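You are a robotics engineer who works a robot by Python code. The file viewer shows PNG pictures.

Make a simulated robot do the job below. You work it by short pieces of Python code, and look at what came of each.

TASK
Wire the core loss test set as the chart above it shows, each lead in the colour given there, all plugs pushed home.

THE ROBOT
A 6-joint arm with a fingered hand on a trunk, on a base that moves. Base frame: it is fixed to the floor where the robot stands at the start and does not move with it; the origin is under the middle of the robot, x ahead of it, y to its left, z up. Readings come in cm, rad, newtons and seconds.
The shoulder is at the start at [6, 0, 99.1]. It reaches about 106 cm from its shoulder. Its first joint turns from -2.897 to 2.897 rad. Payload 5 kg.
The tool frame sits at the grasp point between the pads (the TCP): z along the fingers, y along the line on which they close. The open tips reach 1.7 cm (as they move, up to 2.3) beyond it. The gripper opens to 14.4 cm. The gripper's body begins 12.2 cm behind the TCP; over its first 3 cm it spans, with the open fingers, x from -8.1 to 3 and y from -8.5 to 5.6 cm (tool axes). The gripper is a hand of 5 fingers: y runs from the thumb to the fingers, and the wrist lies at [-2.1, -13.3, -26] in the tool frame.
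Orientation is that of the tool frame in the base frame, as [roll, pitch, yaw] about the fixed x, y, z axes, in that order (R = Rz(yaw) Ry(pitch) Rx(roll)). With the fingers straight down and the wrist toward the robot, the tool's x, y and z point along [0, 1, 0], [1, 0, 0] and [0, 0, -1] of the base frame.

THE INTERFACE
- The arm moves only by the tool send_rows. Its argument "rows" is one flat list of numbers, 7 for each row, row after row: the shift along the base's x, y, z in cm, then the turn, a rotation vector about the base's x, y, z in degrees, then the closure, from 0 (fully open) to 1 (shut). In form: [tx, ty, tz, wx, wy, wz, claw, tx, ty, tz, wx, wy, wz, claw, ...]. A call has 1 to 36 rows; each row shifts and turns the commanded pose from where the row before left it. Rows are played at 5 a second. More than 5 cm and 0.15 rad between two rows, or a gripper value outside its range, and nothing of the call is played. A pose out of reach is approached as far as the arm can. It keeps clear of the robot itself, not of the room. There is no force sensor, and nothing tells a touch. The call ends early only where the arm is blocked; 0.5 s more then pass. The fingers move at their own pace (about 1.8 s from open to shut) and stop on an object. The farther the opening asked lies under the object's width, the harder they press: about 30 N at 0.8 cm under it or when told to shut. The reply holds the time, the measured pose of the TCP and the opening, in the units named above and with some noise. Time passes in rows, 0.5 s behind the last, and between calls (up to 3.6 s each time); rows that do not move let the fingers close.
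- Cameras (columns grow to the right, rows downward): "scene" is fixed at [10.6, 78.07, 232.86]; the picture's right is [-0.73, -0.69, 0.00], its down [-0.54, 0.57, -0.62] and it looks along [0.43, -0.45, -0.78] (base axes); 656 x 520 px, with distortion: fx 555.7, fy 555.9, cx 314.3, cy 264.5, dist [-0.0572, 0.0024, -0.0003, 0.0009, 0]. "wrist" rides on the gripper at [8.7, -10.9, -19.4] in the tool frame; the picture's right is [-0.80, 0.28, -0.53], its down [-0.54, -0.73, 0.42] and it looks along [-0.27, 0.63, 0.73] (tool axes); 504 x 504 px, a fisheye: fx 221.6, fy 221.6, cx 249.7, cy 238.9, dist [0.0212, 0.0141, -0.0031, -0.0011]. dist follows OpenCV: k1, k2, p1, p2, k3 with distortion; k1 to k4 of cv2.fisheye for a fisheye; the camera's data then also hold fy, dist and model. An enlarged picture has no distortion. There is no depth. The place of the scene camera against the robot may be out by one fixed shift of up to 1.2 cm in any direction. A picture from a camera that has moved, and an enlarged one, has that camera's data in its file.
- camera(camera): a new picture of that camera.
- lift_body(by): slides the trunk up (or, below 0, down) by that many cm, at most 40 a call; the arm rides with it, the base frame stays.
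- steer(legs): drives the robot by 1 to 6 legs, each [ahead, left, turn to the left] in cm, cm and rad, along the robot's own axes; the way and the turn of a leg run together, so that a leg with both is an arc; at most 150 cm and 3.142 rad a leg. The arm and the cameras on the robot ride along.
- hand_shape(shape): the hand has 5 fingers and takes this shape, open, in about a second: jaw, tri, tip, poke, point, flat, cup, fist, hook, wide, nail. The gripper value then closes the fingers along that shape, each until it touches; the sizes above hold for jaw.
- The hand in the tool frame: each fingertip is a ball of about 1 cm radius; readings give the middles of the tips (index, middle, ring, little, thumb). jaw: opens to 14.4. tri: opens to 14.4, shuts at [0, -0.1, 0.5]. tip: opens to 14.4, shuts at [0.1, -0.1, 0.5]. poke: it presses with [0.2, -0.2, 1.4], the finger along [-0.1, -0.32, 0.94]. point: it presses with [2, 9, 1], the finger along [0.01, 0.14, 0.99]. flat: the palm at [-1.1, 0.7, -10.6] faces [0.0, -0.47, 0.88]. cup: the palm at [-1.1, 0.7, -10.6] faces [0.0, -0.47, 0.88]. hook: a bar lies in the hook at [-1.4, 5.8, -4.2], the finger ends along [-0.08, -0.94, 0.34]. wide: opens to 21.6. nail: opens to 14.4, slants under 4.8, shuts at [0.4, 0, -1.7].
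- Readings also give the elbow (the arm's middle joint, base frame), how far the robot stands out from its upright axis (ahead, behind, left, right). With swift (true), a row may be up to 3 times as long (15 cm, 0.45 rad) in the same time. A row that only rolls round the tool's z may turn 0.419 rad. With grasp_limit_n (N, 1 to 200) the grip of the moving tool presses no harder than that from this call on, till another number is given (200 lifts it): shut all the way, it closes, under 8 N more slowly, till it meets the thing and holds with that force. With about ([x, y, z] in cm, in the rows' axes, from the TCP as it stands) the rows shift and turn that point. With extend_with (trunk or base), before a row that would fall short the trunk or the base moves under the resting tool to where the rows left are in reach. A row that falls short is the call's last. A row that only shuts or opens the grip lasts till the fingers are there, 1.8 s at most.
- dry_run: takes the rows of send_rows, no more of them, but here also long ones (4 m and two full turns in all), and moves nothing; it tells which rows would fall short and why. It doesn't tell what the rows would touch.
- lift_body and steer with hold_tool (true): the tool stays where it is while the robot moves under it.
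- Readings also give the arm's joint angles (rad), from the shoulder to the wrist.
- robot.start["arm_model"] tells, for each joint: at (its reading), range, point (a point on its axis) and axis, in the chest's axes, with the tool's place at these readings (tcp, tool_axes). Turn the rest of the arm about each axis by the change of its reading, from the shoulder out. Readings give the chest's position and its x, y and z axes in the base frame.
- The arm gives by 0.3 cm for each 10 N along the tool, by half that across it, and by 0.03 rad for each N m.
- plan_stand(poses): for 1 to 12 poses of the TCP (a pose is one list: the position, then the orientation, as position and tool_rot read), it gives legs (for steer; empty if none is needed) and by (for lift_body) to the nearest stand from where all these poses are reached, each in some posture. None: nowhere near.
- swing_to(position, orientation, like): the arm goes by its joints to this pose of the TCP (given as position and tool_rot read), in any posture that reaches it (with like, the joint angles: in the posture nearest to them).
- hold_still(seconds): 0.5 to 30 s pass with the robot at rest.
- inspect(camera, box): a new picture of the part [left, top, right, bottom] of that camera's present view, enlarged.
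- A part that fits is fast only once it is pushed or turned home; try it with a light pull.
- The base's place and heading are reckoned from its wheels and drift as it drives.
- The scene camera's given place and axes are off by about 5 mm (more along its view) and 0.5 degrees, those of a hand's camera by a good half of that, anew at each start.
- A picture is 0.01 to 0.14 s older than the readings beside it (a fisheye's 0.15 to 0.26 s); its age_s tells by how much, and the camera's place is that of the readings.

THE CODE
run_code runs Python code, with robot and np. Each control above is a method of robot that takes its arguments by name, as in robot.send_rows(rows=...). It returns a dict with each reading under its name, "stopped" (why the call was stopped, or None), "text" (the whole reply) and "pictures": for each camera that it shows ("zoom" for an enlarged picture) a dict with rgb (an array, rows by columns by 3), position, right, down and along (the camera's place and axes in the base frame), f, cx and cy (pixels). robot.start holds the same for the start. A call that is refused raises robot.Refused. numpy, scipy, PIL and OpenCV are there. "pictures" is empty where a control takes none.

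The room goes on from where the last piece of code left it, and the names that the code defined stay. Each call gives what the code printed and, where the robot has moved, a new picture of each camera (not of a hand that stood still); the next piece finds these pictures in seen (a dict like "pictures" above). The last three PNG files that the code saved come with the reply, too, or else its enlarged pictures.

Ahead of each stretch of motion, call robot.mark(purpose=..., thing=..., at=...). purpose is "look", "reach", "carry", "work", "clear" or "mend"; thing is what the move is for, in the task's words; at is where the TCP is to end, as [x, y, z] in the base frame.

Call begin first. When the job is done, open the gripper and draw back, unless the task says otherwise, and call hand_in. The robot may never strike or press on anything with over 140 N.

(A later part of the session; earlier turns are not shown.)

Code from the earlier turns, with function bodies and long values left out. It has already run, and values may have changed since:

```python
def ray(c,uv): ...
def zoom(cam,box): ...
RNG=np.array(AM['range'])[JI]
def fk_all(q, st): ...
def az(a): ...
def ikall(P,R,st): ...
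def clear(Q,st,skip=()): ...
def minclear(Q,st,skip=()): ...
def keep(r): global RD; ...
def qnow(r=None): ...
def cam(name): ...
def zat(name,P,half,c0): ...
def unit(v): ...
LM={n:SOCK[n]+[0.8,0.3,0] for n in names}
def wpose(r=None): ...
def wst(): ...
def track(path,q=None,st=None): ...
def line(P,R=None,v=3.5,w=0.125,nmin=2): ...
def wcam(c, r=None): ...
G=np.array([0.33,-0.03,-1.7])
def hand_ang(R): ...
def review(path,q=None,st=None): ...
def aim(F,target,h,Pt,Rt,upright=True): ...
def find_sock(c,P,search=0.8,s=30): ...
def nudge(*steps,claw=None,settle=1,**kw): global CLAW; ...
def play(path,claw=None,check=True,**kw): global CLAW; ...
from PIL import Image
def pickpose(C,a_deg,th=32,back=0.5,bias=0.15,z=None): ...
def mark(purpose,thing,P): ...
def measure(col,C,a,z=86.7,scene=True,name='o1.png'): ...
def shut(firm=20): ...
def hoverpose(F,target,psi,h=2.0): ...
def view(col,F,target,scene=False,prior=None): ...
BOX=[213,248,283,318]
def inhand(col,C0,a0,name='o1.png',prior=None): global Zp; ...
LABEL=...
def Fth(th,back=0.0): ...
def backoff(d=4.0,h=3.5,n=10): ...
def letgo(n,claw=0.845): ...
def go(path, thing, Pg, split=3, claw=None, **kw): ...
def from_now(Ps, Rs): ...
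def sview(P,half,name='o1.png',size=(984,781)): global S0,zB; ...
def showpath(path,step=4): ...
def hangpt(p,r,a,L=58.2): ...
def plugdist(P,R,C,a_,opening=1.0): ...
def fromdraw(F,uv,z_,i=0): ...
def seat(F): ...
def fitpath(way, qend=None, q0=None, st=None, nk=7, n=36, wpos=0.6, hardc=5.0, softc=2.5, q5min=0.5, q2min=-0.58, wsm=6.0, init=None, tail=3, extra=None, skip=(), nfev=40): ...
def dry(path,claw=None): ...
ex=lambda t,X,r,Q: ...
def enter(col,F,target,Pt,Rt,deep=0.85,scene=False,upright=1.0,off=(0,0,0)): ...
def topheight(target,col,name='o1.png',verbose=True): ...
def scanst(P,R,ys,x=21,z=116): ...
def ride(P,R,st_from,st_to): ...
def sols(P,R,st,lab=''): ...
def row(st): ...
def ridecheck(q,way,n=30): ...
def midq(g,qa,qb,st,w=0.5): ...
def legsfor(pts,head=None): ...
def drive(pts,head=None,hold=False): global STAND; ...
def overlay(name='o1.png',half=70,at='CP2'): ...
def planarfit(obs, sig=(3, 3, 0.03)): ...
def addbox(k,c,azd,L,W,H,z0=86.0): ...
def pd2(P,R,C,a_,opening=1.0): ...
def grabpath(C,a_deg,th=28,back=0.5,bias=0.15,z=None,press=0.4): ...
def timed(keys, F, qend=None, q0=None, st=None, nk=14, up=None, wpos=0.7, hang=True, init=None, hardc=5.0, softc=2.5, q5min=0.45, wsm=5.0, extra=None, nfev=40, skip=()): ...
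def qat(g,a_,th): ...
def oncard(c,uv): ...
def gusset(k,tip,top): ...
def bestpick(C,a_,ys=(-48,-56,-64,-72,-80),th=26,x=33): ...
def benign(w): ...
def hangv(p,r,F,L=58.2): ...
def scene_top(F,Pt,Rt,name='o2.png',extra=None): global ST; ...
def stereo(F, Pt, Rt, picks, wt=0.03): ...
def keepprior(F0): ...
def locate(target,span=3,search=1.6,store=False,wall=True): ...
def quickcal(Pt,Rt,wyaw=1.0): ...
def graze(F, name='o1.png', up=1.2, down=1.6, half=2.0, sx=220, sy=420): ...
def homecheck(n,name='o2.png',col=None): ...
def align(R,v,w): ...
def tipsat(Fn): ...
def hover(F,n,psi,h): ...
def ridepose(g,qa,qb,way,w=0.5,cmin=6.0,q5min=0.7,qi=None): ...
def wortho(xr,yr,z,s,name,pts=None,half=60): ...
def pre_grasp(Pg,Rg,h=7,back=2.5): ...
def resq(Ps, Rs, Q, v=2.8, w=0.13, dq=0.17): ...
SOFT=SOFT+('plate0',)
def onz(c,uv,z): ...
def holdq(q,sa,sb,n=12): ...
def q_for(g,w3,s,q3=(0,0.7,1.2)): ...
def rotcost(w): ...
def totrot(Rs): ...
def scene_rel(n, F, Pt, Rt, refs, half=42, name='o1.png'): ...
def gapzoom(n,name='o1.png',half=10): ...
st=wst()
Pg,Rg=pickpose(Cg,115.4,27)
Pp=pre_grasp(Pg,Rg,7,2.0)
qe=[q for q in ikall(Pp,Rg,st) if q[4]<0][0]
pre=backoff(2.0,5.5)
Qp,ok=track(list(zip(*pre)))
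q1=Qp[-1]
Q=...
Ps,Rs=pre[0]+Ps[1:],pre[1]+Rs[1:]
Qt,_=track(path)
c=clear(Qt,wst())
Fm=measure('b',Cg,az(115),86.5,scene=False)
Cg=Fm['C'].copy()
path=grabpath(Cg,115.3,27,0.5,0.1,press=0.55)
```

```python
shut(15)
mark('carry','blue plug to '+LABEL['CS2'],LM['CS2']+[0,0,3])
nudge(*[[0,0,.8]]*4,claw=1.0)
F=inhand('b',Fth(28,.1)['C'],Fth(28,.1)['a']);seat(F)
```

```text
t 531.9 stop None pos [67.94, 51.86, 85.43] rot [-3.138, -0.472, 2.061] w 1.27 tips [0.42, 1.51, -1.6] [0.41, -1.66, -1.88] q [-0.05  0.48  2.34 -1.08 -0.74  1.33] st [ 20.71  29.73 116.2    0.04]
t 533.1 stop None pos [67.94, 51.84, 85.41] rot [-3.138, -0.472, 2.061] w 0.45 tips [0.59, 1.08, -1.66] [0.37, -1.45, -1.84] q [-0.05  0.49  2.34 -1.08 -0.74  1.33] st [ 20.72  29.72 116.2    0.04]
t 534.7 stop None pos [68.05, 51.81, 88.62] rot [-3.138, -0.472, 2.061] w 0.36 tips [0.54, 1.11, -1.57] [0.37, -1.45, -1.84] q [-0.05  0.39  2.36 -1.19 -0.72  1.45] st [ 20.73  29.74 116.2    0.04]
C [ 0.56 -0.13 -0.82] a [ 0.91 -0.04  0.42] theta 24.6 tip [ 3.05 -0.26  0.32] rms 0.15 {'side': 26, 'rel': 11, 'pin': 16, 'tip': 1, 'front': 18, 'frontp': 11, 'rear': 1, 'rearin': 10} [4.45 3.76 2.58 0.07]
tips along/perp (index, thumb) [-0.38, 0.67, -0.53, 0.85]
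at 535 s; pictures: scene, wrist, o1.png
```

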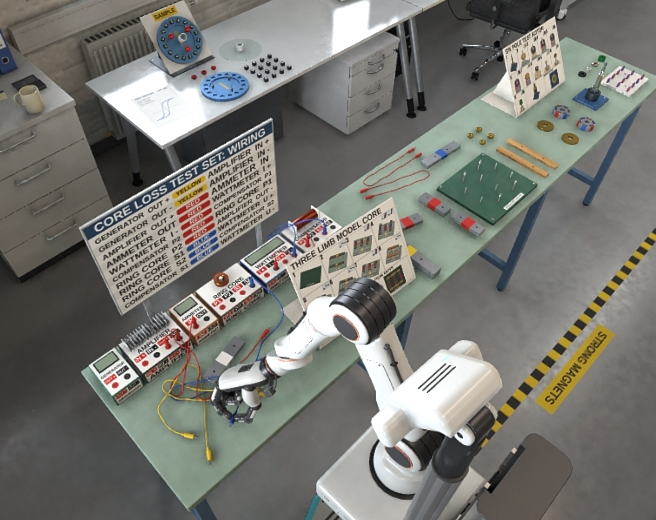

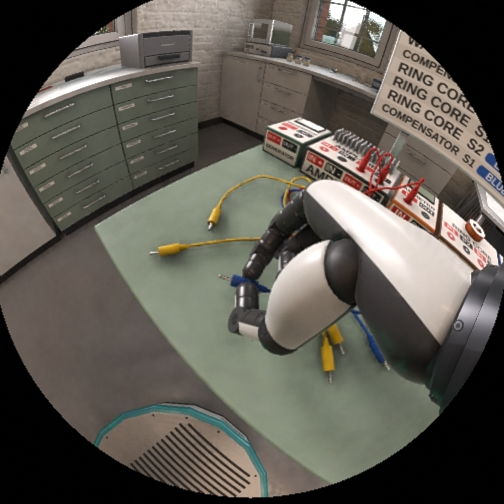

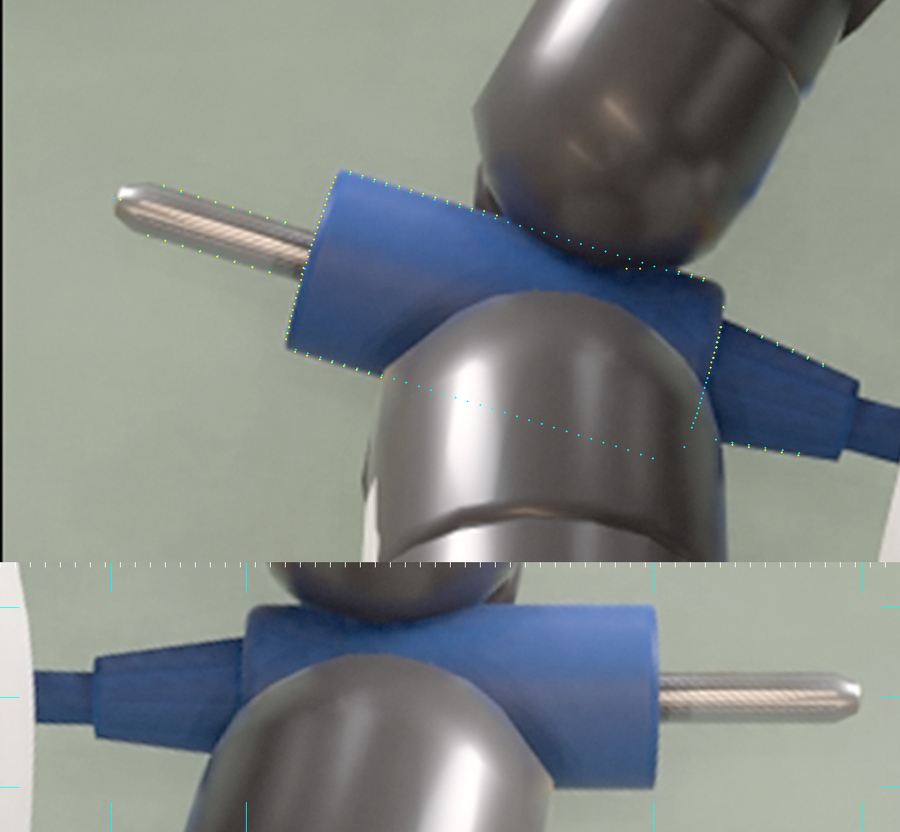

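```python
def feas(P,R,st,cm=2.0):
    o=[(minclear(q[None],st,SOFT)[1],q) for q in ikall(P,R,st) if q[4]<-0.3 and q[2]>0.35 and min((q-RNG[:,0]).min(),(RNG[:,1]-q).min())>0.1]
    if not o: return '-'
    c,q=max(o,key=lambda x:x[0]);return 'c%.0f q3 %.2f q5 %.1f'%(c,q[2],q[4])
T={'CS2 215':hoverpose(F,'CS2',215,-1.4),'CP2 238':hoverpose(Fth(24,.2),'CP2',238,-1.4),'nB':pickpose(np.array([100.4,-44.9,86.6]),70,28),'nA':pickpose(np.array([104.15,-46.3,86.6]),93,28),
   'B 249':pickpose(np.array([93,-55,86.6]),249,24),'B 220':pickpose(np.array([90,-52,86.6]),225,24)}
for a_ in (225,235,245,255): T['mb %d'%a_]=pickpose(np.array([101.8,-77.4,86.6]),a_,22)
for a_ in (225,235): T['ma %d'%a_]=pickpose(np.array([105.8,-77.8,86.6]),a_,22)
for s in ([21,-35,116,0],[27,-48,116,0],[33,-61.5,116,0],[34,-72,116,0],[34,-72,108,0]):
    print(s);print('   ',{k:feas(*v,s) for k,v in T.items()})
print(RD['text'][:900])
```

```text
[21, -35, 116, 0]
    {'CS2 215': 'c6 q3 1.51 q5 -1.5', 'CP2 238': 'c5 q3 1.04 q5 -1.8', 'nB': 'c15 q3 1.58 q5 -0.4', 'nA': 'c12 q3 1.05 q5 -0.9', 'B 249': '-', 'B 220': '-', 'mb 225': '-', 'mb 235': '-', 'mb 245': '-', 'mb 255': '-', 'ma 225': '-', 'ma 235': '-'}
[27, -48, 116, 0]
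    {'CS2 215': 'c6 q3 1.76 q5 -1.3', 'CP2 238': 'c7 q3 1.33 q5 -1.6', 'nB': 'c16 q3 1.90 q5 -0.4', 'nA': 'c13 q3 1.54 q5 -0.7', 'B 249': '-', 'B 220': 'c17 q3 0.49 q5 -2.6', 'mb 225': '-', 'mb 235': '-', 'mb 245': '-', 'mb 255': '-', 'ma 225': '-', 'ma 235': '-'}
[33, -61.5, 116, 0]
    {'CS2 215': 'c6 q3 1.87 q5 -1.2', 'CP2 238': 'c7 q3 1.44 q5 -1.4', 'nB': 'c14 q3 2.09 q5 -0.4', 'nA': 'c13 q3 1.83 q5 -0.5', 'B 249': 'c17 q3 0.85 q5 -2.3', 'B 220': 'c18 q3 1.02 q5 -2.1', 'mb 225': '-', 'mb 235': '-', 'mb 245': '-', 'mb 255': '-', 'ma 225': '-', 'ma 235': '-'}
[34, -72, 116, 0]
    {'CS2 215': 'c6 q3 1.74 q5 -1.0', 'CP2 238': 'c7 q3 1.25 q5 -1.2', 'nB': 'c13 q3 2.02 q5 -0.4', 'nA': 'c13 q3 1.82 q5 -0.4', 'B 249': 'c17 q3 0.69 q5 -2.4', 'B 220': 'c18 q3 0.95 q5 -2.1', 'mb 225': '-', 'mb 235': '-', 'mb 245': '-', 'mb 255': '-', 'ma 225': '-', 'ma 235': '-'}
[34, -72, 108, 0]
    {'CS2 215': 'c6 q3 1.78 q5 -1.0', 'CP2 238': 'c7 q3 1.29 q5 -1.2', 'nB': '-', 'nA': 'c13 q3 1.84 q5 -0.3', 'B 249': 'c14 q3 0.73 q5 -2.6', 'B 220': 'c16 q3 0.97 q5 -2.2', 'mb 225': '-', 'mb 235': '-', 'mb 245': '-', 'mb 255': '-', 'ma 225': '-', 'ma 235': '-'}
t: 534.7
position: [68.05, 51.81, 88.62]
tool_rot: [-3.138, -0.472, 2.061]
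gripper_width: 0.36
shape: nail
fingertips: [[0.54, 1.11, -1.57], [-1.22, -0.29, -8.36], [-3.55, -0.53, -9.32], [-5.38, -0.84, -10.09], [0.37, -1.45, -1.84]]
joint angles: [-0.047, 0.391, 0.0, 2.363, -1.19, -0.719, 1.445]
elbow: [43.39, 31.8, 147.4]
joints allow a turn about the tool's z of: [0.524, -4.014]
trunk travel left (down, up): [-57.1, 1.9]
robot x, y, heading: [21.0, 30.05, 0.044]
stands out: [57.6, 31.9, 31.9, 31.9]
chest position: [20.73, 29.74, 116.2]
chest axes: [[0.999, 0.0441, -0.0009], [-0.0441, 0.999, -0.0006], [0.0009, 0.0006, 1.0]]
at 535 s; pictures: none, as the robot has not moved
```

```python
st0=np.array(wst());s1=np.array([21,-35,st0[2],0.]);qa=qnow()
for psi in (205,212,220): 
    Ph,Rh=hoverpose(F,'CS2',psi,-1.4);sols(Ph,Rh,list(s1),psi)
Ph,Rh=hoverpose(F,'CS2',214,2.6);qb=[q for q in ikall(Ph,Rh,list(s1)) if q[4]<0][0];print(qb)
top=LM['RS2']+[0,0,3.6];cand={}
for t in (0.4,0.7,1.0):
  for q5 in (-0.9,-1.2,-1.5):
    w3=(qa*(1-t)+qb*t)[3:].copy();w3[1]=q5
    q,e=q_for(np.array([91,46,117.]),w3,st0);p,r,*_=fk_all(q,st0);cand[t,q5]=q
    print(t,q.round(2),'pin',(r@F['a']).round(1),np.round(hand_ang(r)),ridecheck(q,[st0,s1]))
for a_ in (60,85,110): print(a_,[feas(*pickpose(np.array([101.8,-77.4,86.6]),a_,th),list(s1)) for th in (0,15,28)])
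```

```text
205 [([0.13, 0.84, 1.68, -1.13, -1.35, -0.23], ('gusR', 5.7)), ([0.13, 0.84, 1.68, 1.25, 1.35, 2.15], ('gusR', 5.7))]
212 [([0.15, 0.9, 1.56, -1.23, -1.46, -0.13], ('gusR', 5.8)), ([0.15, 0.9, 1.56, 1.07, 1.46, 2.18], ('gusR', 5.8))]
220 [([0.16, 0.97, 1.41, -1.31, -1.6, -0.01], ('gusR', 6.3)), ([0.16, 0.97, 1.41, 0.89, 1.6, 2.18], ('gusR', 6.3))]
[ 0.15  0.84  1.55 -1.26 -1.5  -0.04]
0.4 [ 0.01  0.21  1.95 -1.22 -0.9   0.85] pin [-0.5  0.5 -0.7] [160. -31.] ('card', 4.2)
0.4 [ 0.07  0.31  1.85 -1.22 -1.2   0.85] pin [-0.5  0.4 -0.8] [175. -37.] ('card', 4.6)
0.4 [ 0.11  0.44  1.69 -1.22 -1.5   0.85] pin [-0.5  0.3 -0.8] [193. -45.] ('card', 4.3)
0.7 [-0.01  0.18  1.98 -1.24 -0.9   0.41] pin [-0.3  0.2 -0.9] [179. -51.] ('card', 5.1)
0.7 [ 0.06  0.28  1.89 -1.24 -1.2   0.41] pin [-0.2  0.2 -1. ] [192. -55.] ('card', 4.9)
0.7 [ 0.11  0.41  1.74 -1.24 -1.5   0.41] pin [-0.2  0.1 -1. ] [207. -61.] ('card', 1.2)
1.0 [-0.03  0.17  2.01 -1.26 -0.9  -0.04] pin [ 0.  -0.1 -1. ] [191. -65.] ('card', 4.3)
1.0 [ 0.05  0.26  1.92 -1.26 -1.2  -0.04] pin [ 0.1 -0.1 -1. ] [203. -69.] ('card', 1.9)
1.0 [ 0.11  0.39  1.79 -1.26 -1.5  -0.04] pin [ 0.2 -0.  -1. ] [216. -74.] ('card', -0.2)
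60 ['-', 'c10 q3 0.82 q5 -0.6', 'c8 q3 0.73 q5 -0.8']
85 ['c13 q3 0.57 q5 -0.9', '-', '-']
110 ['-', '-', '-']
at 535 s; pictures: none, as the robot has not moved
```

```python
w3=(qa*0.3+qb*0.7)[3:].copy();w3[1]=-1.1
qr,e=q_for(np.array([91,46,120.]),w3,st0);print(qr,ridecheck(qr,[st0,s1]))
Ps,Rs,Q=fitpath([[75,47,101],[84,46,113]],qr,nk=7,q5min=0.6,wpos=0.4,extra=rotcost(10))
path=resq(*from_now(Ps,Rs),Q,v=3.2,dq=0.19);review(path);showpath(path,3);print(len(path),dry(path,1.0))
print([round(float(np.linalg.norm(p+r@(F['C']-2.3*F['a'])-top))) for p,r in path[::2]])
p,r,*_=fk_all(qr,s1);print('end of ride',p+r@G,np.linalg.norm(p+r@(F['C']-2.3*F['a'])-top))
B_=fitpath([[90,-21,112],[93,-21.5,103]],qb,q0=qr,st=list(s1),nk=7,q5min=0.7,wpos=0.35,extra=rotcost(10));print(minclear(B_[2],list(s1),SOFT))
```

```text
[ 0.04  0.2   1.92 -1.24 -1.1   0.41] ('card', 7.6)
cost 9.1 pos err 0.0
ok True 16 / 16 qend [ 0.04  0.2   1.92 -1.24 -1.1   0.41] min|q5| 0.72 maxstep [0.01 0.06 0.06 0.01 0.04 0.09] lim 0.20 {'bench': 3.6, 'bar': 5.7, 'top': 5.6}
[70. 48. 91.] [116.  26.] [-0.05  0.38  2.36 -1.19 -0.72  1.43]
[73. 47. 97.] [129.  14.] [-0.04  0.23  2.35 -1.23 -0.76  1.23]
[ 77.  47. 105.] [145.  -5.] [-0.02  0.13  2.29 -1.26 -0.83  1.02]
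[ 83.  46. 111.] [163. -28.] [ 0.01  0.11  2.16 -1.27 -0.93  0.79]
[ 88.  46. 117.] [181. -48.] [ 0.03  0.16  2.01 -1.25 -1.04  0.54]
[ 91.  46. 120.] [188. -56.] [ 0.04  0.2   1.92 -1.24 -1.1   0.41]
16 True
[41, 39, 38, 37, 36, 37, 39, 40]
end of ride [ 90.73 -17.26 120.  ] 42.57571525015
cost 4.9 pos err 1.2
('card', 4.9)
at 535 s; pictures: scene, wrist
```

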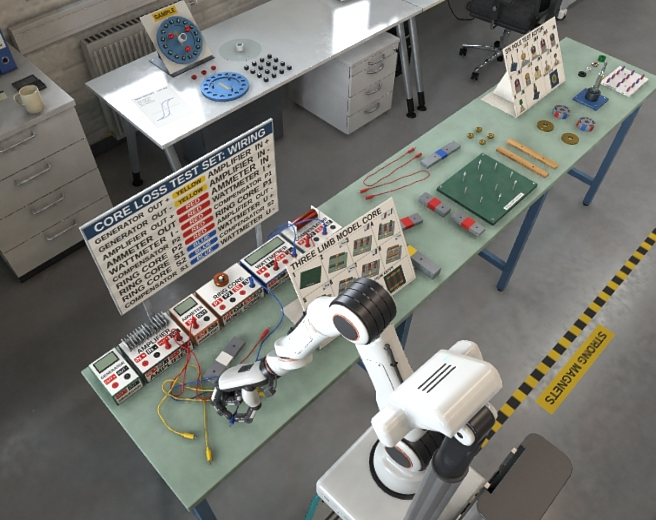

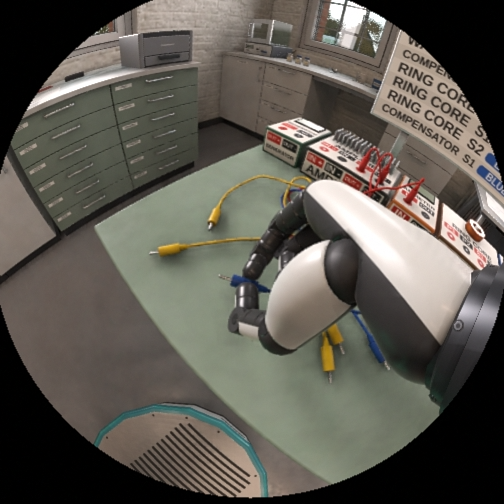

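```python
mark('carry','blue plug to '+LABEL['CS2'],Ph);play(path,1.0);assert RD['gripper_width']>0.05 and not RD['stopped']
drive([s1],head=0.0)
F=inhand('b',F['C'],F['a']);seat(F);overlay('o2.png',half=90,at='CS1')
```

```text
t 538.3 stop None pos [90.94, 51.07, 119.4] rot [2.716, 0.92, 2.989] w 0.27 tips [0.54, 1.11, -1.57] [0.43, -1.52, -1.7] q [ 0.04  0.19  1.92 -1.25 -1.1   0.42] st [ 20.74  29.73 116.2    0.04]
  err [-0.19  0.03 -0.04] [-0.  6. -3.] rows 16
legs [[0.137, -63.833, 0.008]]
t 542.1 stop None pos [93.93, -9.99, 119.4] rot [2.723, 0.923, 3.012] w 0.34 tips [0.54, 1.11, -1.57] [0.38, -1.52, -1.85] q [ 0.04  0.2   1.92 -1.25 -1.11  0.42] st [ 23.96 -32.15 116.2    0.06]
stand 12 [ 21.1  -33.13 116.1    0.  ]
C [ 0.57 -0.15 -0.75] a [ 0.93 -0.01  0.36] theta 21.1 tip [ 3.13 -0.18  0.23] rms 0.31 {'side': 13, 'rel': 9, 'pin': 15, 'tip': 1, 'front': 14, 'frontp': 11, 'rear': 0, 'rearin': 3} [-5.59  6.19  1.88  0.03]
tips along/perp (index, thumb) [-0.33, 0.75, -0.55, 0.96]
at 543 s; pictures: scene, wrist, o1.png, o2.png
```

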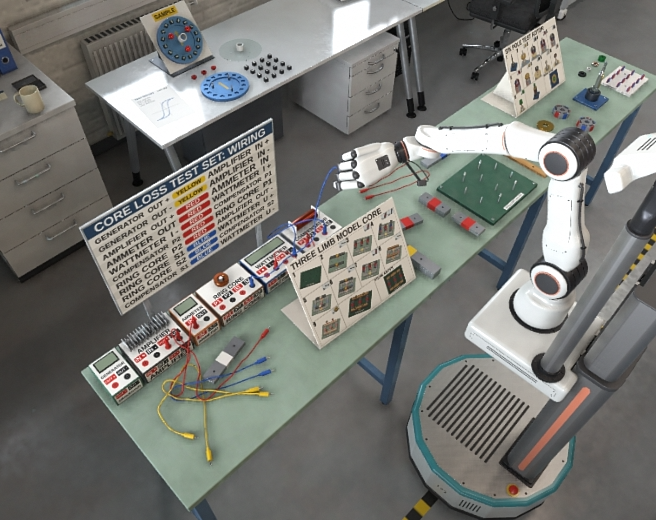

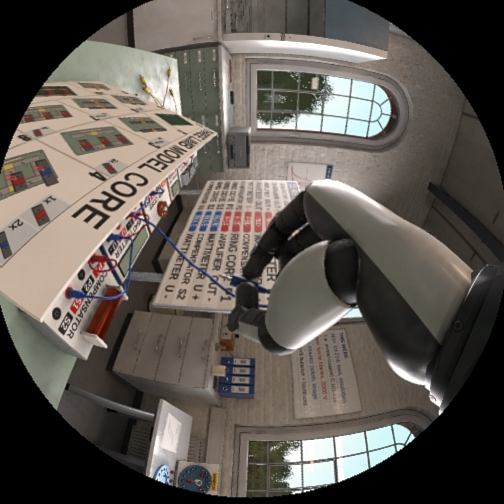

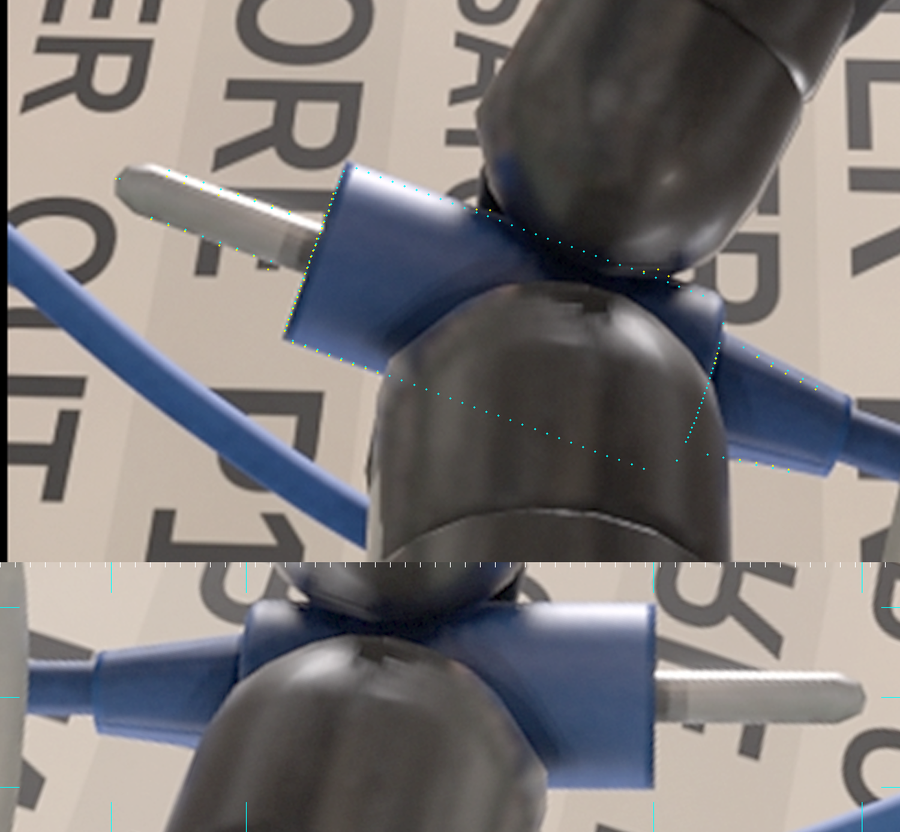

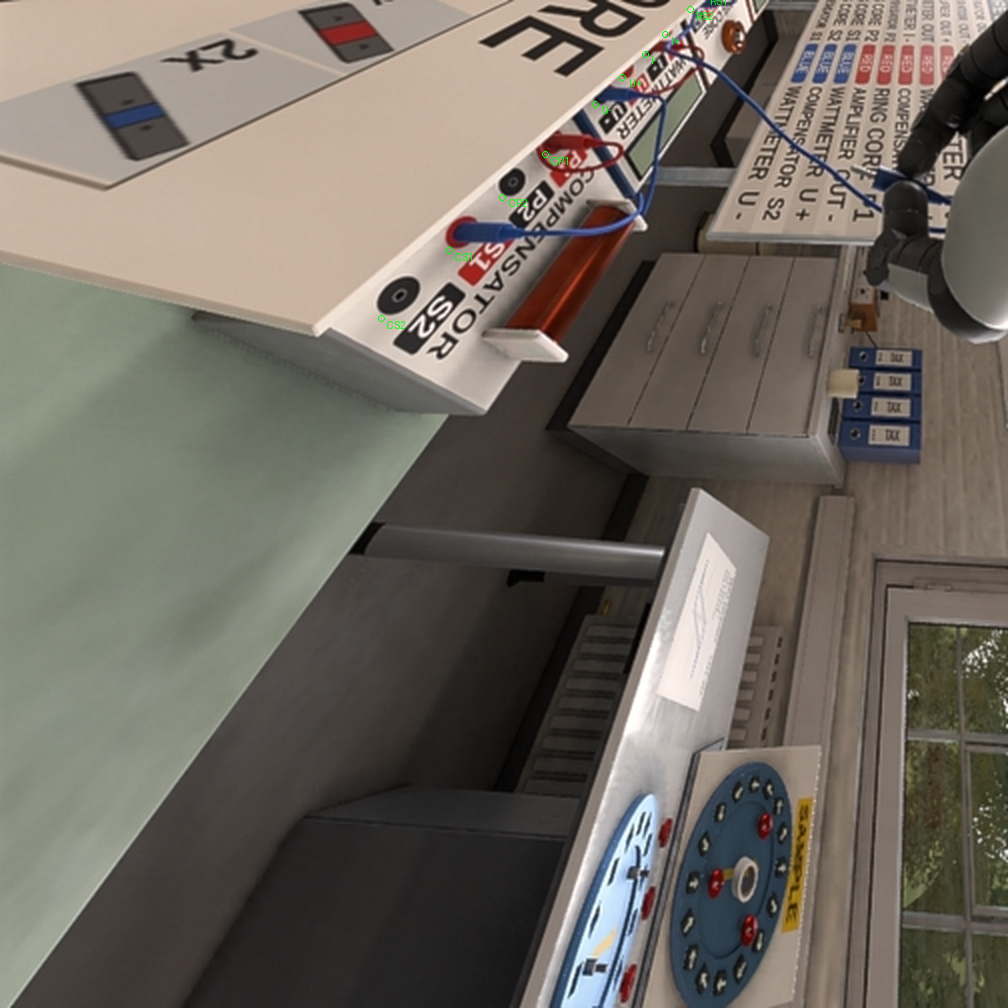

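```python
Wf=wcam(cam('wrist'));c90=wcam(zat('wrist',LM['CS1'],90,Wf));ob=[]
for n_,uv in (('CS2',(399,295)),('CP2',(513,182))):
    X=onz(c90,np.array(uv)/2-.25,LM[n_][2]);c=wcam(zat('wrist',X,30,Wf));f=find_sock(c,X,0.6);print(n_,(f['X']-LM[n_]).round(2),f['n'],f['res']);ob.append((LM[n_],c['position'],unit(f['X']-c['position'])))
overlay('o1.png',half=24,at='RP2')
```

```text
CS2 [-0.15  1.14  0.  ] 72 0.03449668494730973
CP2 [-0.18  1.1   0.  ] 72 0.06398703427889652
at 543 s; pictures: o1.png
```

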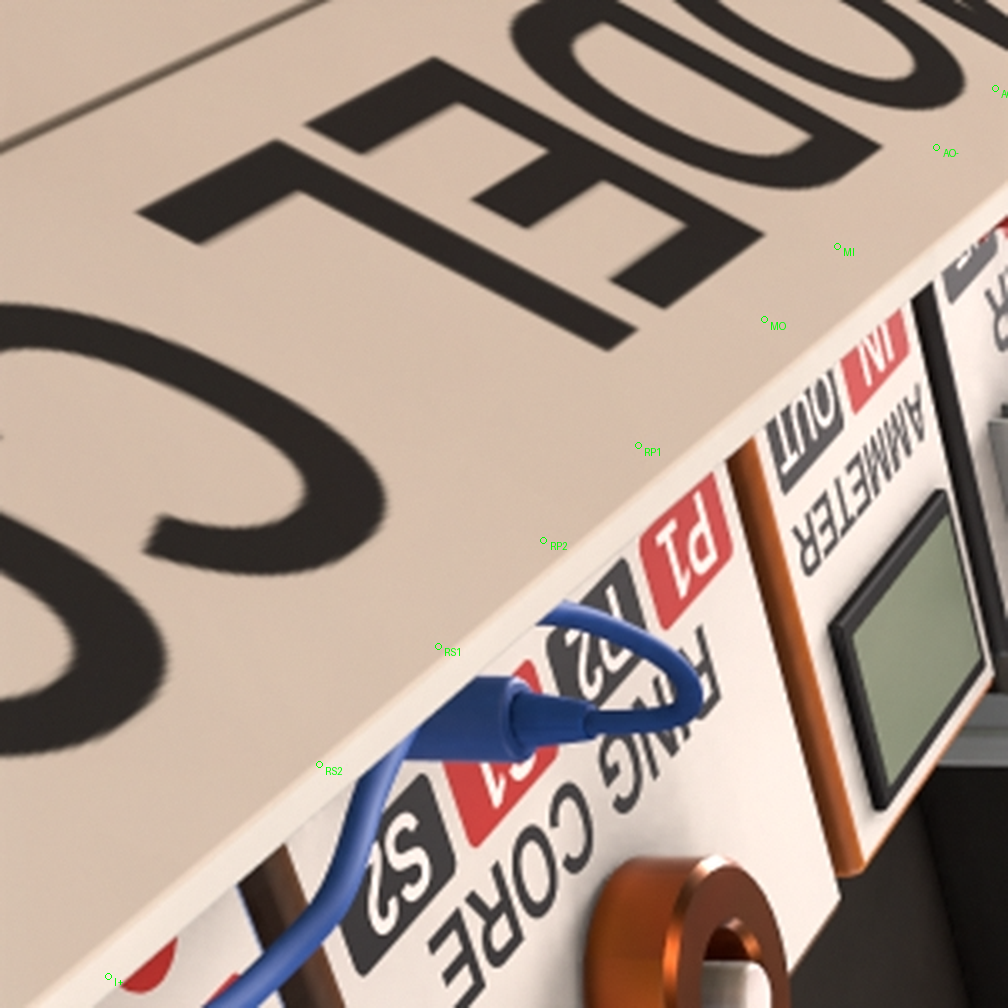

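```python
c24=wcam(zat('wrist',LM['RP2'],24,Wf));ob.append((LM['RS2']+[0,0,2.71],*ray(c24,np.array([520,718])/2-.25)))
planarfit(ob)
Ph,Rh=hover(F,'CS2',214,2.6);qb=[q for q in ikall(Ph,Rh,wst()) if q[4]<0][0];print(qb,wpose()[0])
Ps,Rs,Q=fitpath([[90.5,-19,112],[93,-21.5,103]],qb,nk=7,q5min=0.7,wpos=0.35,extra=rotcost(10))
path=resq(*from_now(Ps,Rs),Q,v=2.8,dq=0.19);review(path);showpath(path,2);print(len(path),dry(path,1.0))
print([round(float(np.linalg.norm(p+r@(F['C']-2.3*F['a'])-top))) for p,r in path[::2]])
sview([95,0,98],75,'o1.png')
```

```text
planar [ 0.14 -0.96 -0.  ] sd [0.12 0.33 0.  ] cost 1.0
stand 12 [ 0.27 -5.88 -0.1   0.    0.   -0.05] [ 21.23 -34.09 116.1    0.  ]
[ 0.17  0.83  1.58 -1.23 -1.52 -0.13] [ 92.31 -15.77 119.3 ]
cost 5.3 pos err 1.3
ok True 12 / 12 qend [ 0.17  0.83  1.58 -1.23 -1.52 -0.13] min|q5| 1.13 maxstep [0.03 0.11 0.11 0.04 0.12 0.2 ] lim 0.66 {'card': 4.9, 'boxes': 4.9, 'coil': 5.1, 'bar4': 6.1, 'gusR': 6.7, 'pCS1': 1.9}
[ 91. -16. 119.] [190. -55.] [ 0.05  0.22  1.9  -1.27 -1.13  0.44]
[ 90. -18. 115.] [196. -49.] [ 0.11  0.36  1.8  -1.35 -1.34  0.59]
[ 92. -20. 110.] [201. -43.] [ 0.15  0.58  1.58 -1.4  -1.53  0.73]
[ 93. -21. 104.] [209. -49.] [ 0.18  0.73  1.5  -1.39 -1.6   0.55]
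[ 94. -21. 100.] [214. -61.] [ 0.18  0.79  1.55 -1.31 -1.57  0.16]
[ 96. -21.  98.] [214. -68.] [ 0.17  0.83  1.58 -1.24 -1.52 -0.1 ]
12 True
[41, 40, 39, 38, 37, 36]
at 543 s; pictures: scene, wrist, o1.png
```

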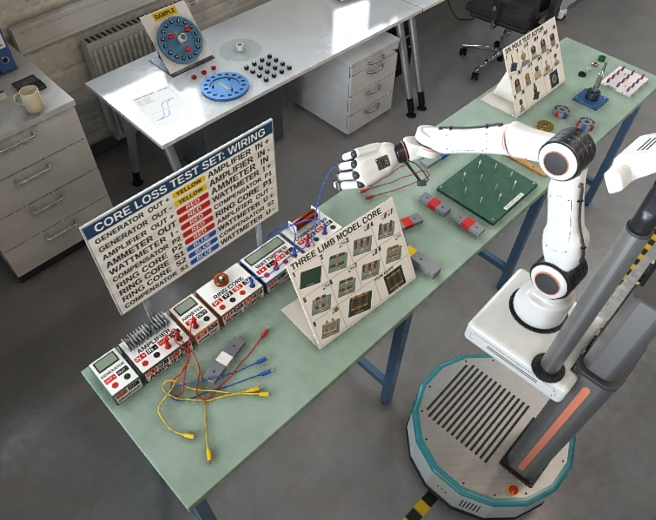

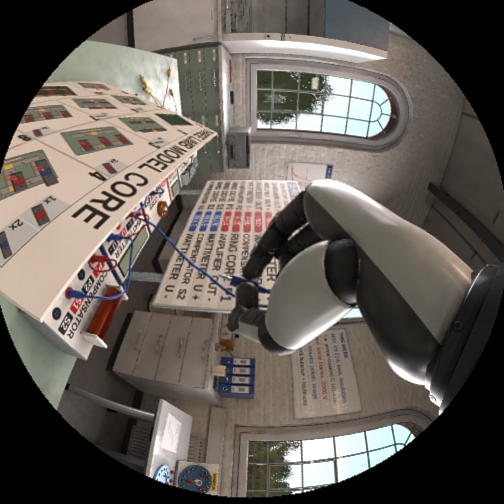

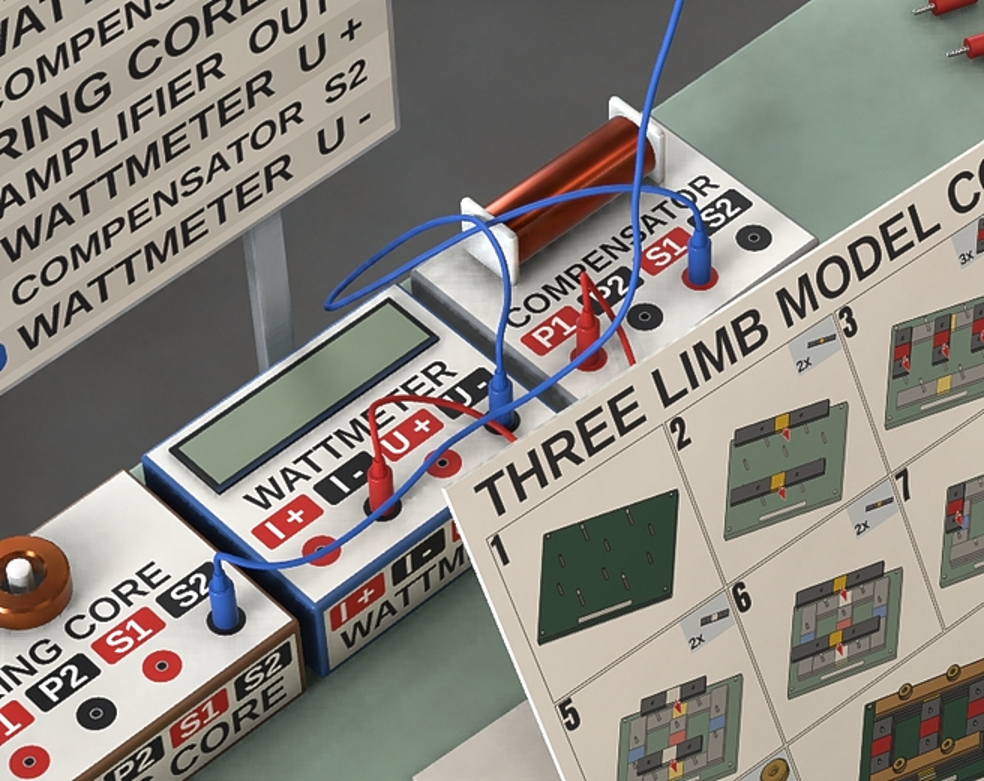

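```python
play(path+[path[-1]]*2,1.0)
F,Pt,Rt=view('b',F,'CS2',True);seat(F);sview([95,0,98],75,'o3.png')
```

```text
t 545.5 stop None pos [99.03, -13.78, 97.73] rot [3.112, 1.201, -2.52] w 0.26 tips [0.54, 1.11, -1.57] [0.38, -1.52, -1.85] q [ 0.17  0.83  1.59 -1.23 -1.52 -0.13] st [ 23.93 -32.06 116.22   0.06]
  err [-0.04 -0.07 -0.02] [-2.  0.  1.] rows 14
C [ 0.5  -0.09 -0.63] a [ 0.93 -0.02  0.36] theta 21.0 tip [ 3.06 -0.15  0.35] rms 0.19 {'side': 15, 'rel': 10, 'pin': 13, 'tip': 1, 'front': 18, 'frontp': 11, 'rear': 1, 'rearin': 0} [-0.84 -4.73 -0.15 -0.08]
too few sockets ['CS2']
by readings
tip-socket [0.06 0.02 2.6 ] tilt 0.7
  along view 0.05 across -0.04 axis [ 0.   -0.01 -1.  ]
tips along/perp (index, thumb) [-0.32, 0.89, -0.51, 1.1]
at 546 s; pictures: scene, wrist, o1.png, o2.png, o3.png
```

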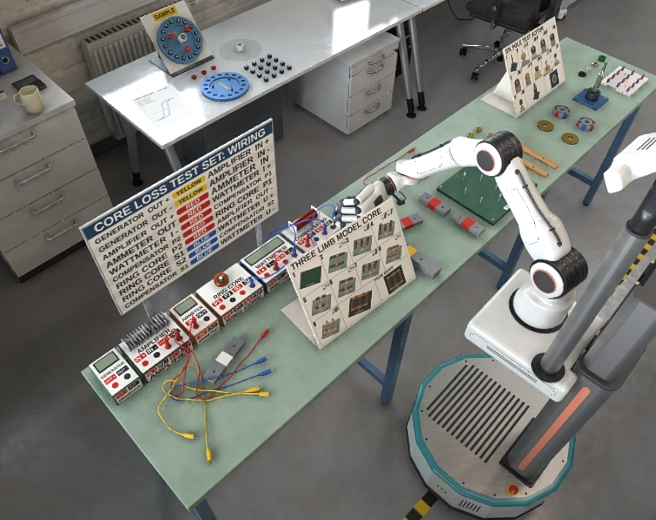

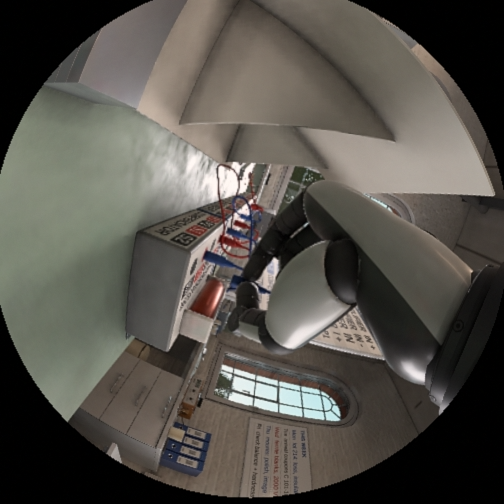

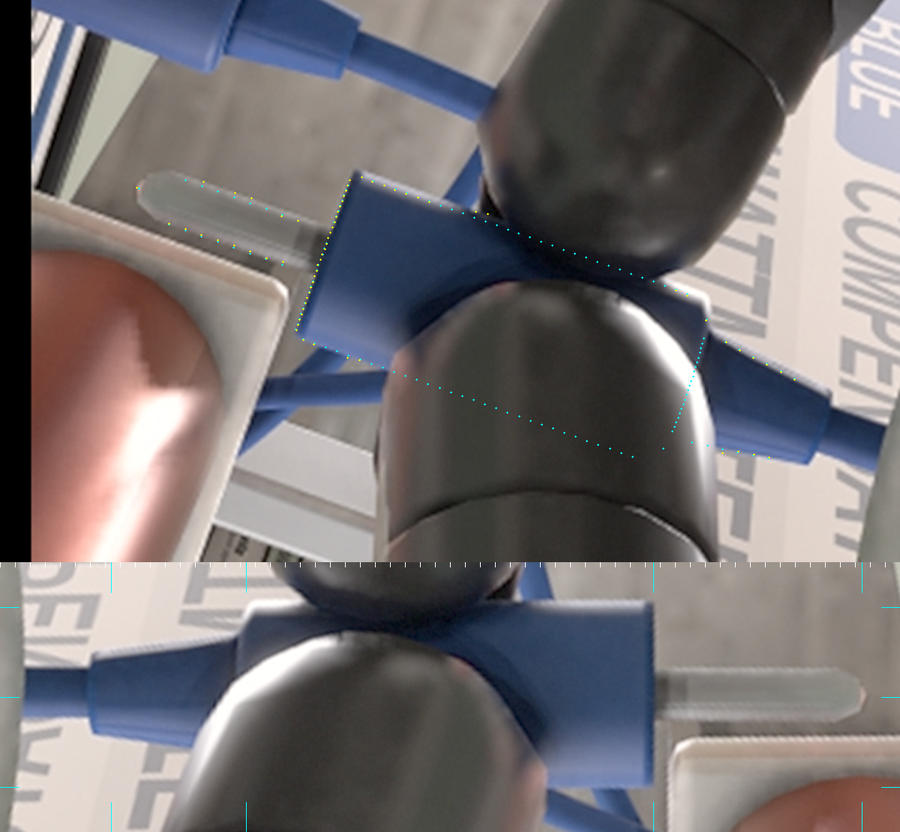

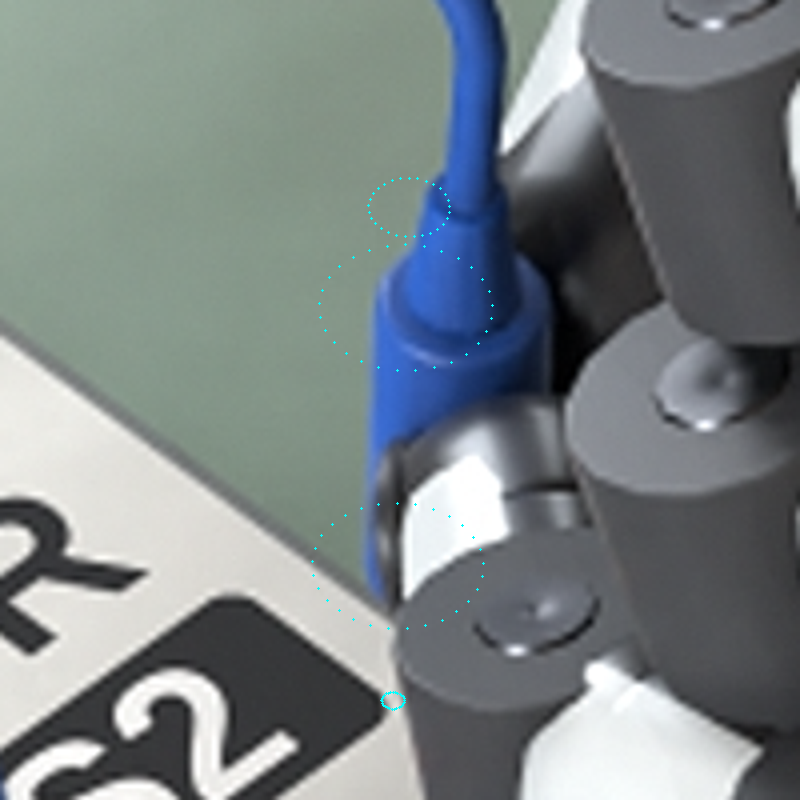

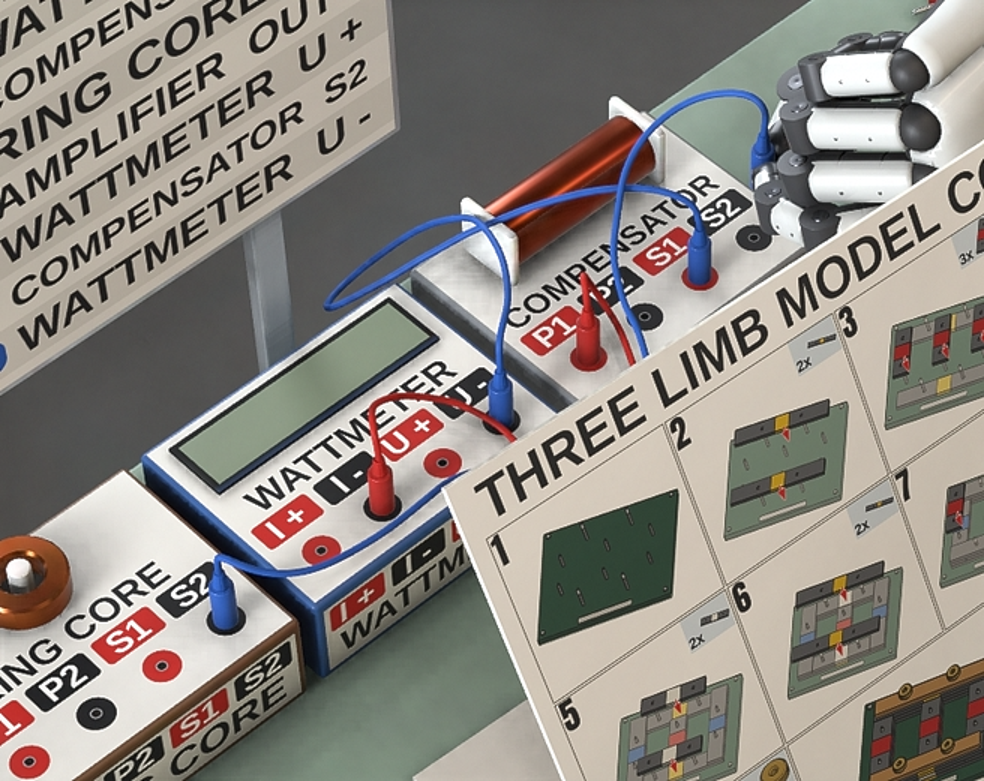

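```python
c=wcam(zat('wrist',LM['CS2'],30,wcam(cam('wrist'))));f=find_sock(c,LM['CS2'],0.8);print('socket seen at',(f['X']-LM['CS2']).round(2))
F=stereo(F,Pt,Rt,{-1.3:56,1.2:53});seat(F);aim(F,'CS2',0.4,Pt,Rt)
scene_rel('CS2',F,Pt,Rt,['CS2'],name='o2.png')
```

```text
socket seen at [-0.19 -0.65  0.  ]
depth [-0.39 -0.42]
C [ 0.64 -0.28 -0.96] a [ 0.93 -0.02  0.36] theta 21.3 tip [ 3.2  -0.33  0.04] rms 0.19 {'side': 15, 'rel': 10, 'pin': 13, 'tip': 1, 'front': 18, 'frontp': 11, 'rear': 1, 'rearin': 0} [-0.84 -4.73 -0.15 -0.08]
tips along/perp (index, thumb) [-0.34, 0.53, -0.54, 0.74]
tip-socket [-0.13 -0.31  2.59] tilt 0.5
CS2 [0.2  0.23] 59 0.04
px/cm 148 right [-0.72 -0.69  0.  ]
at 546 s; pictures: o2.png
```

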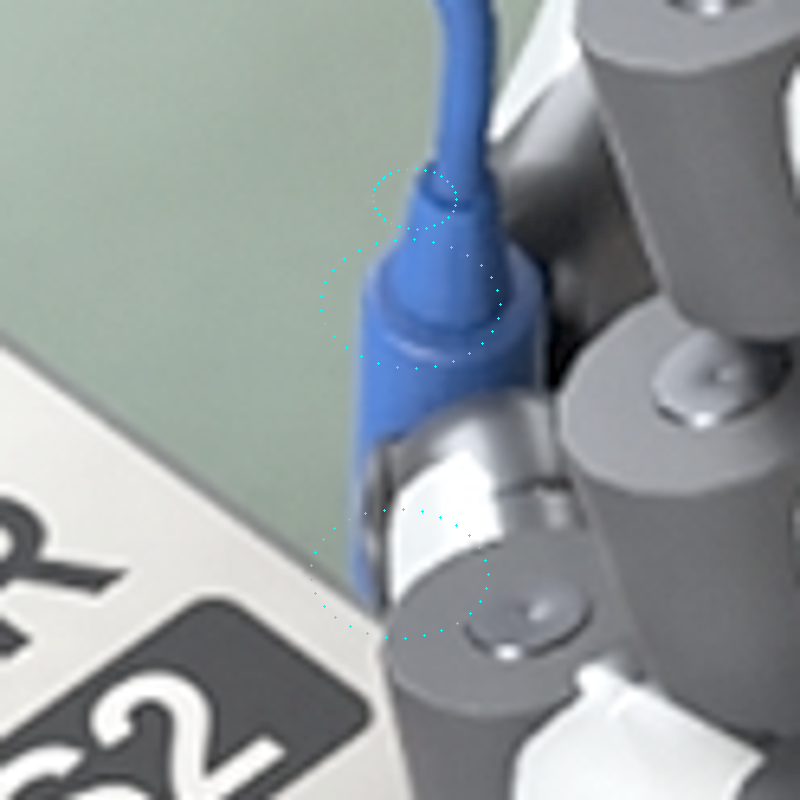

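```python
P,R=wpose();path=line(P+[0.22,0.17,-2.3],R,v=0.9,w=0.03,nmin=3);play(path+[path[-1]]*2,1.0)
Pt,Rt=wpose();scene_rel('CS2',F,Pt+[0,0,.14],Rt,['CP2','CS2']);graze(F,'o2.png',up=0.5,down=1.0,sy=500)
```

```text
t 546.9 stop None pos [99.12, -13.6, 95.38] rot [3.112, 1.199, -2.519] w 0.26 tips [0.54, 1.11, -1.57] [0.38, -1.52, -1.85] q [ 0.17  0.88  1.57 -1.22 -1.51 -0.17] st [ 23.93 -32.06 116.22   0.06]
  err [-0.12  0.01 -0.05] [-1.  2.  1.] rows 6
CP2 [0.33 0.59] 55 0.04
CS2 [0.17 0.44] 42 0.1
px/cm 150 right [-0.72 -0.69  0.  ]
picture right = world [ 0.88 -0.48  0.01]
at 547 s; pictures: scene, wrist, o1.png, o2.png
```

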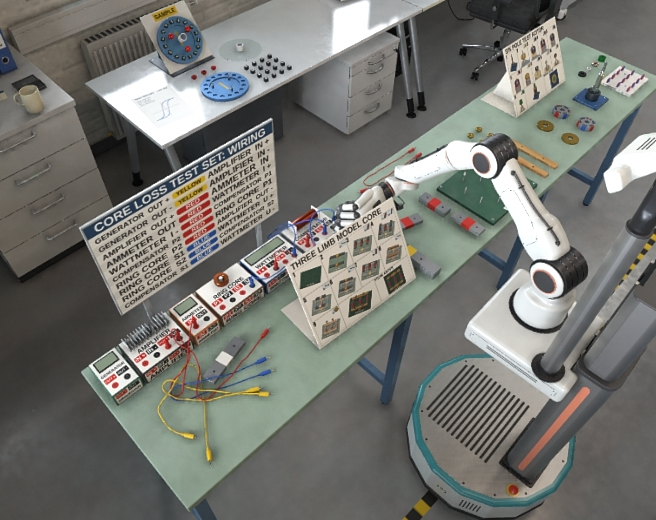

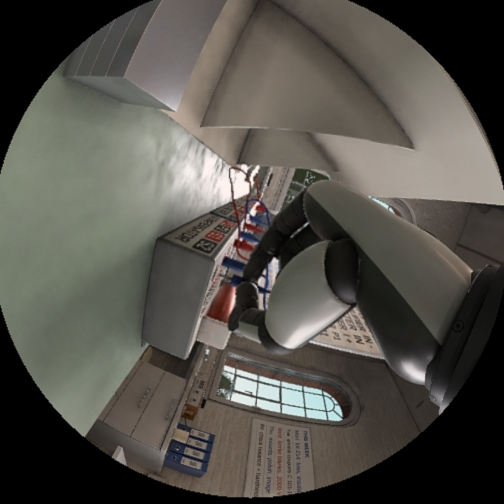

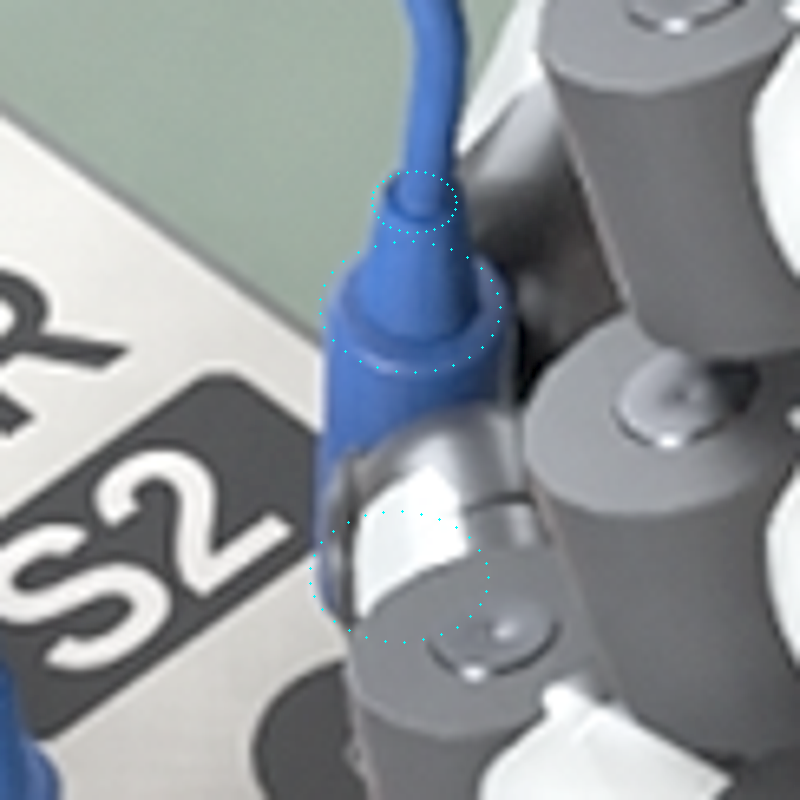

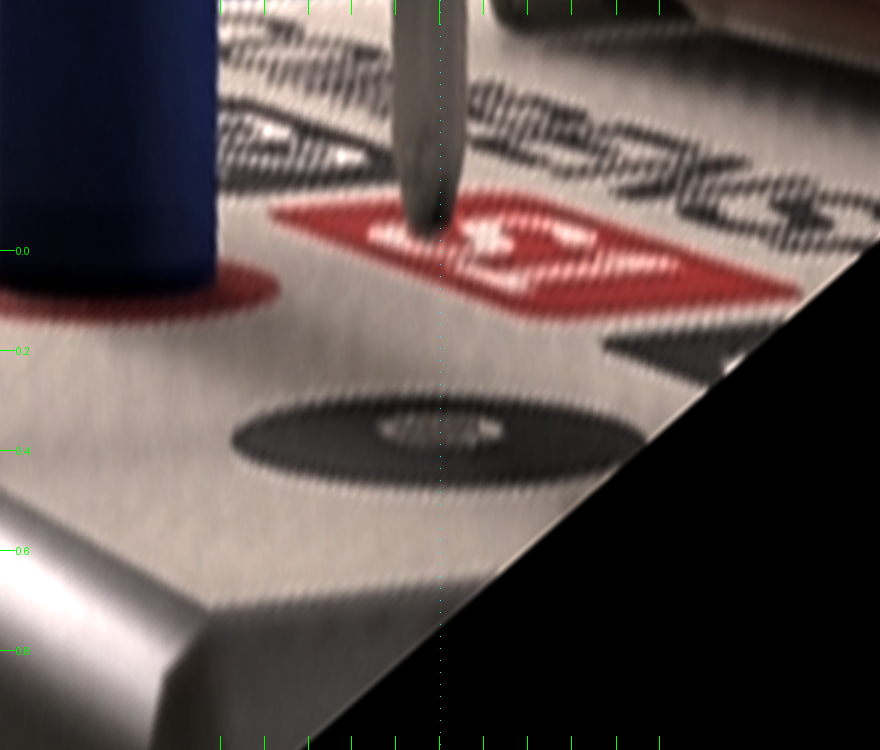

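```python
P,R=wpose();mark('work','blue plug into '+LABEL['CS2'],P-[0,0,1.9])
nudge([0.07,0.01,-0.15],[0,0,-0.2],[0,0,-0.25],[0,0,-0.25],[0,0,-0.3],claw=1.0)
graze(F,'o1.png',up=2.2,down=0.3,sy=300)
```

```text
t 548.6 stop None pos [99.29, -13.7, 94.32] rot [3.112, 1.199, -2.519] w 0.24 tips [0.54, 1.11, -1.57] [0.45, -1.4, -1.84] q [ 0.17  0.9   1.56 -1.22 -1.51 -0.18] st [ 23.91 -32.06 116.22   0.06]
picture right = world [ 0.88 -0.48  0.01]
at 549 s; pictures: scene, wrist, o1.png
```

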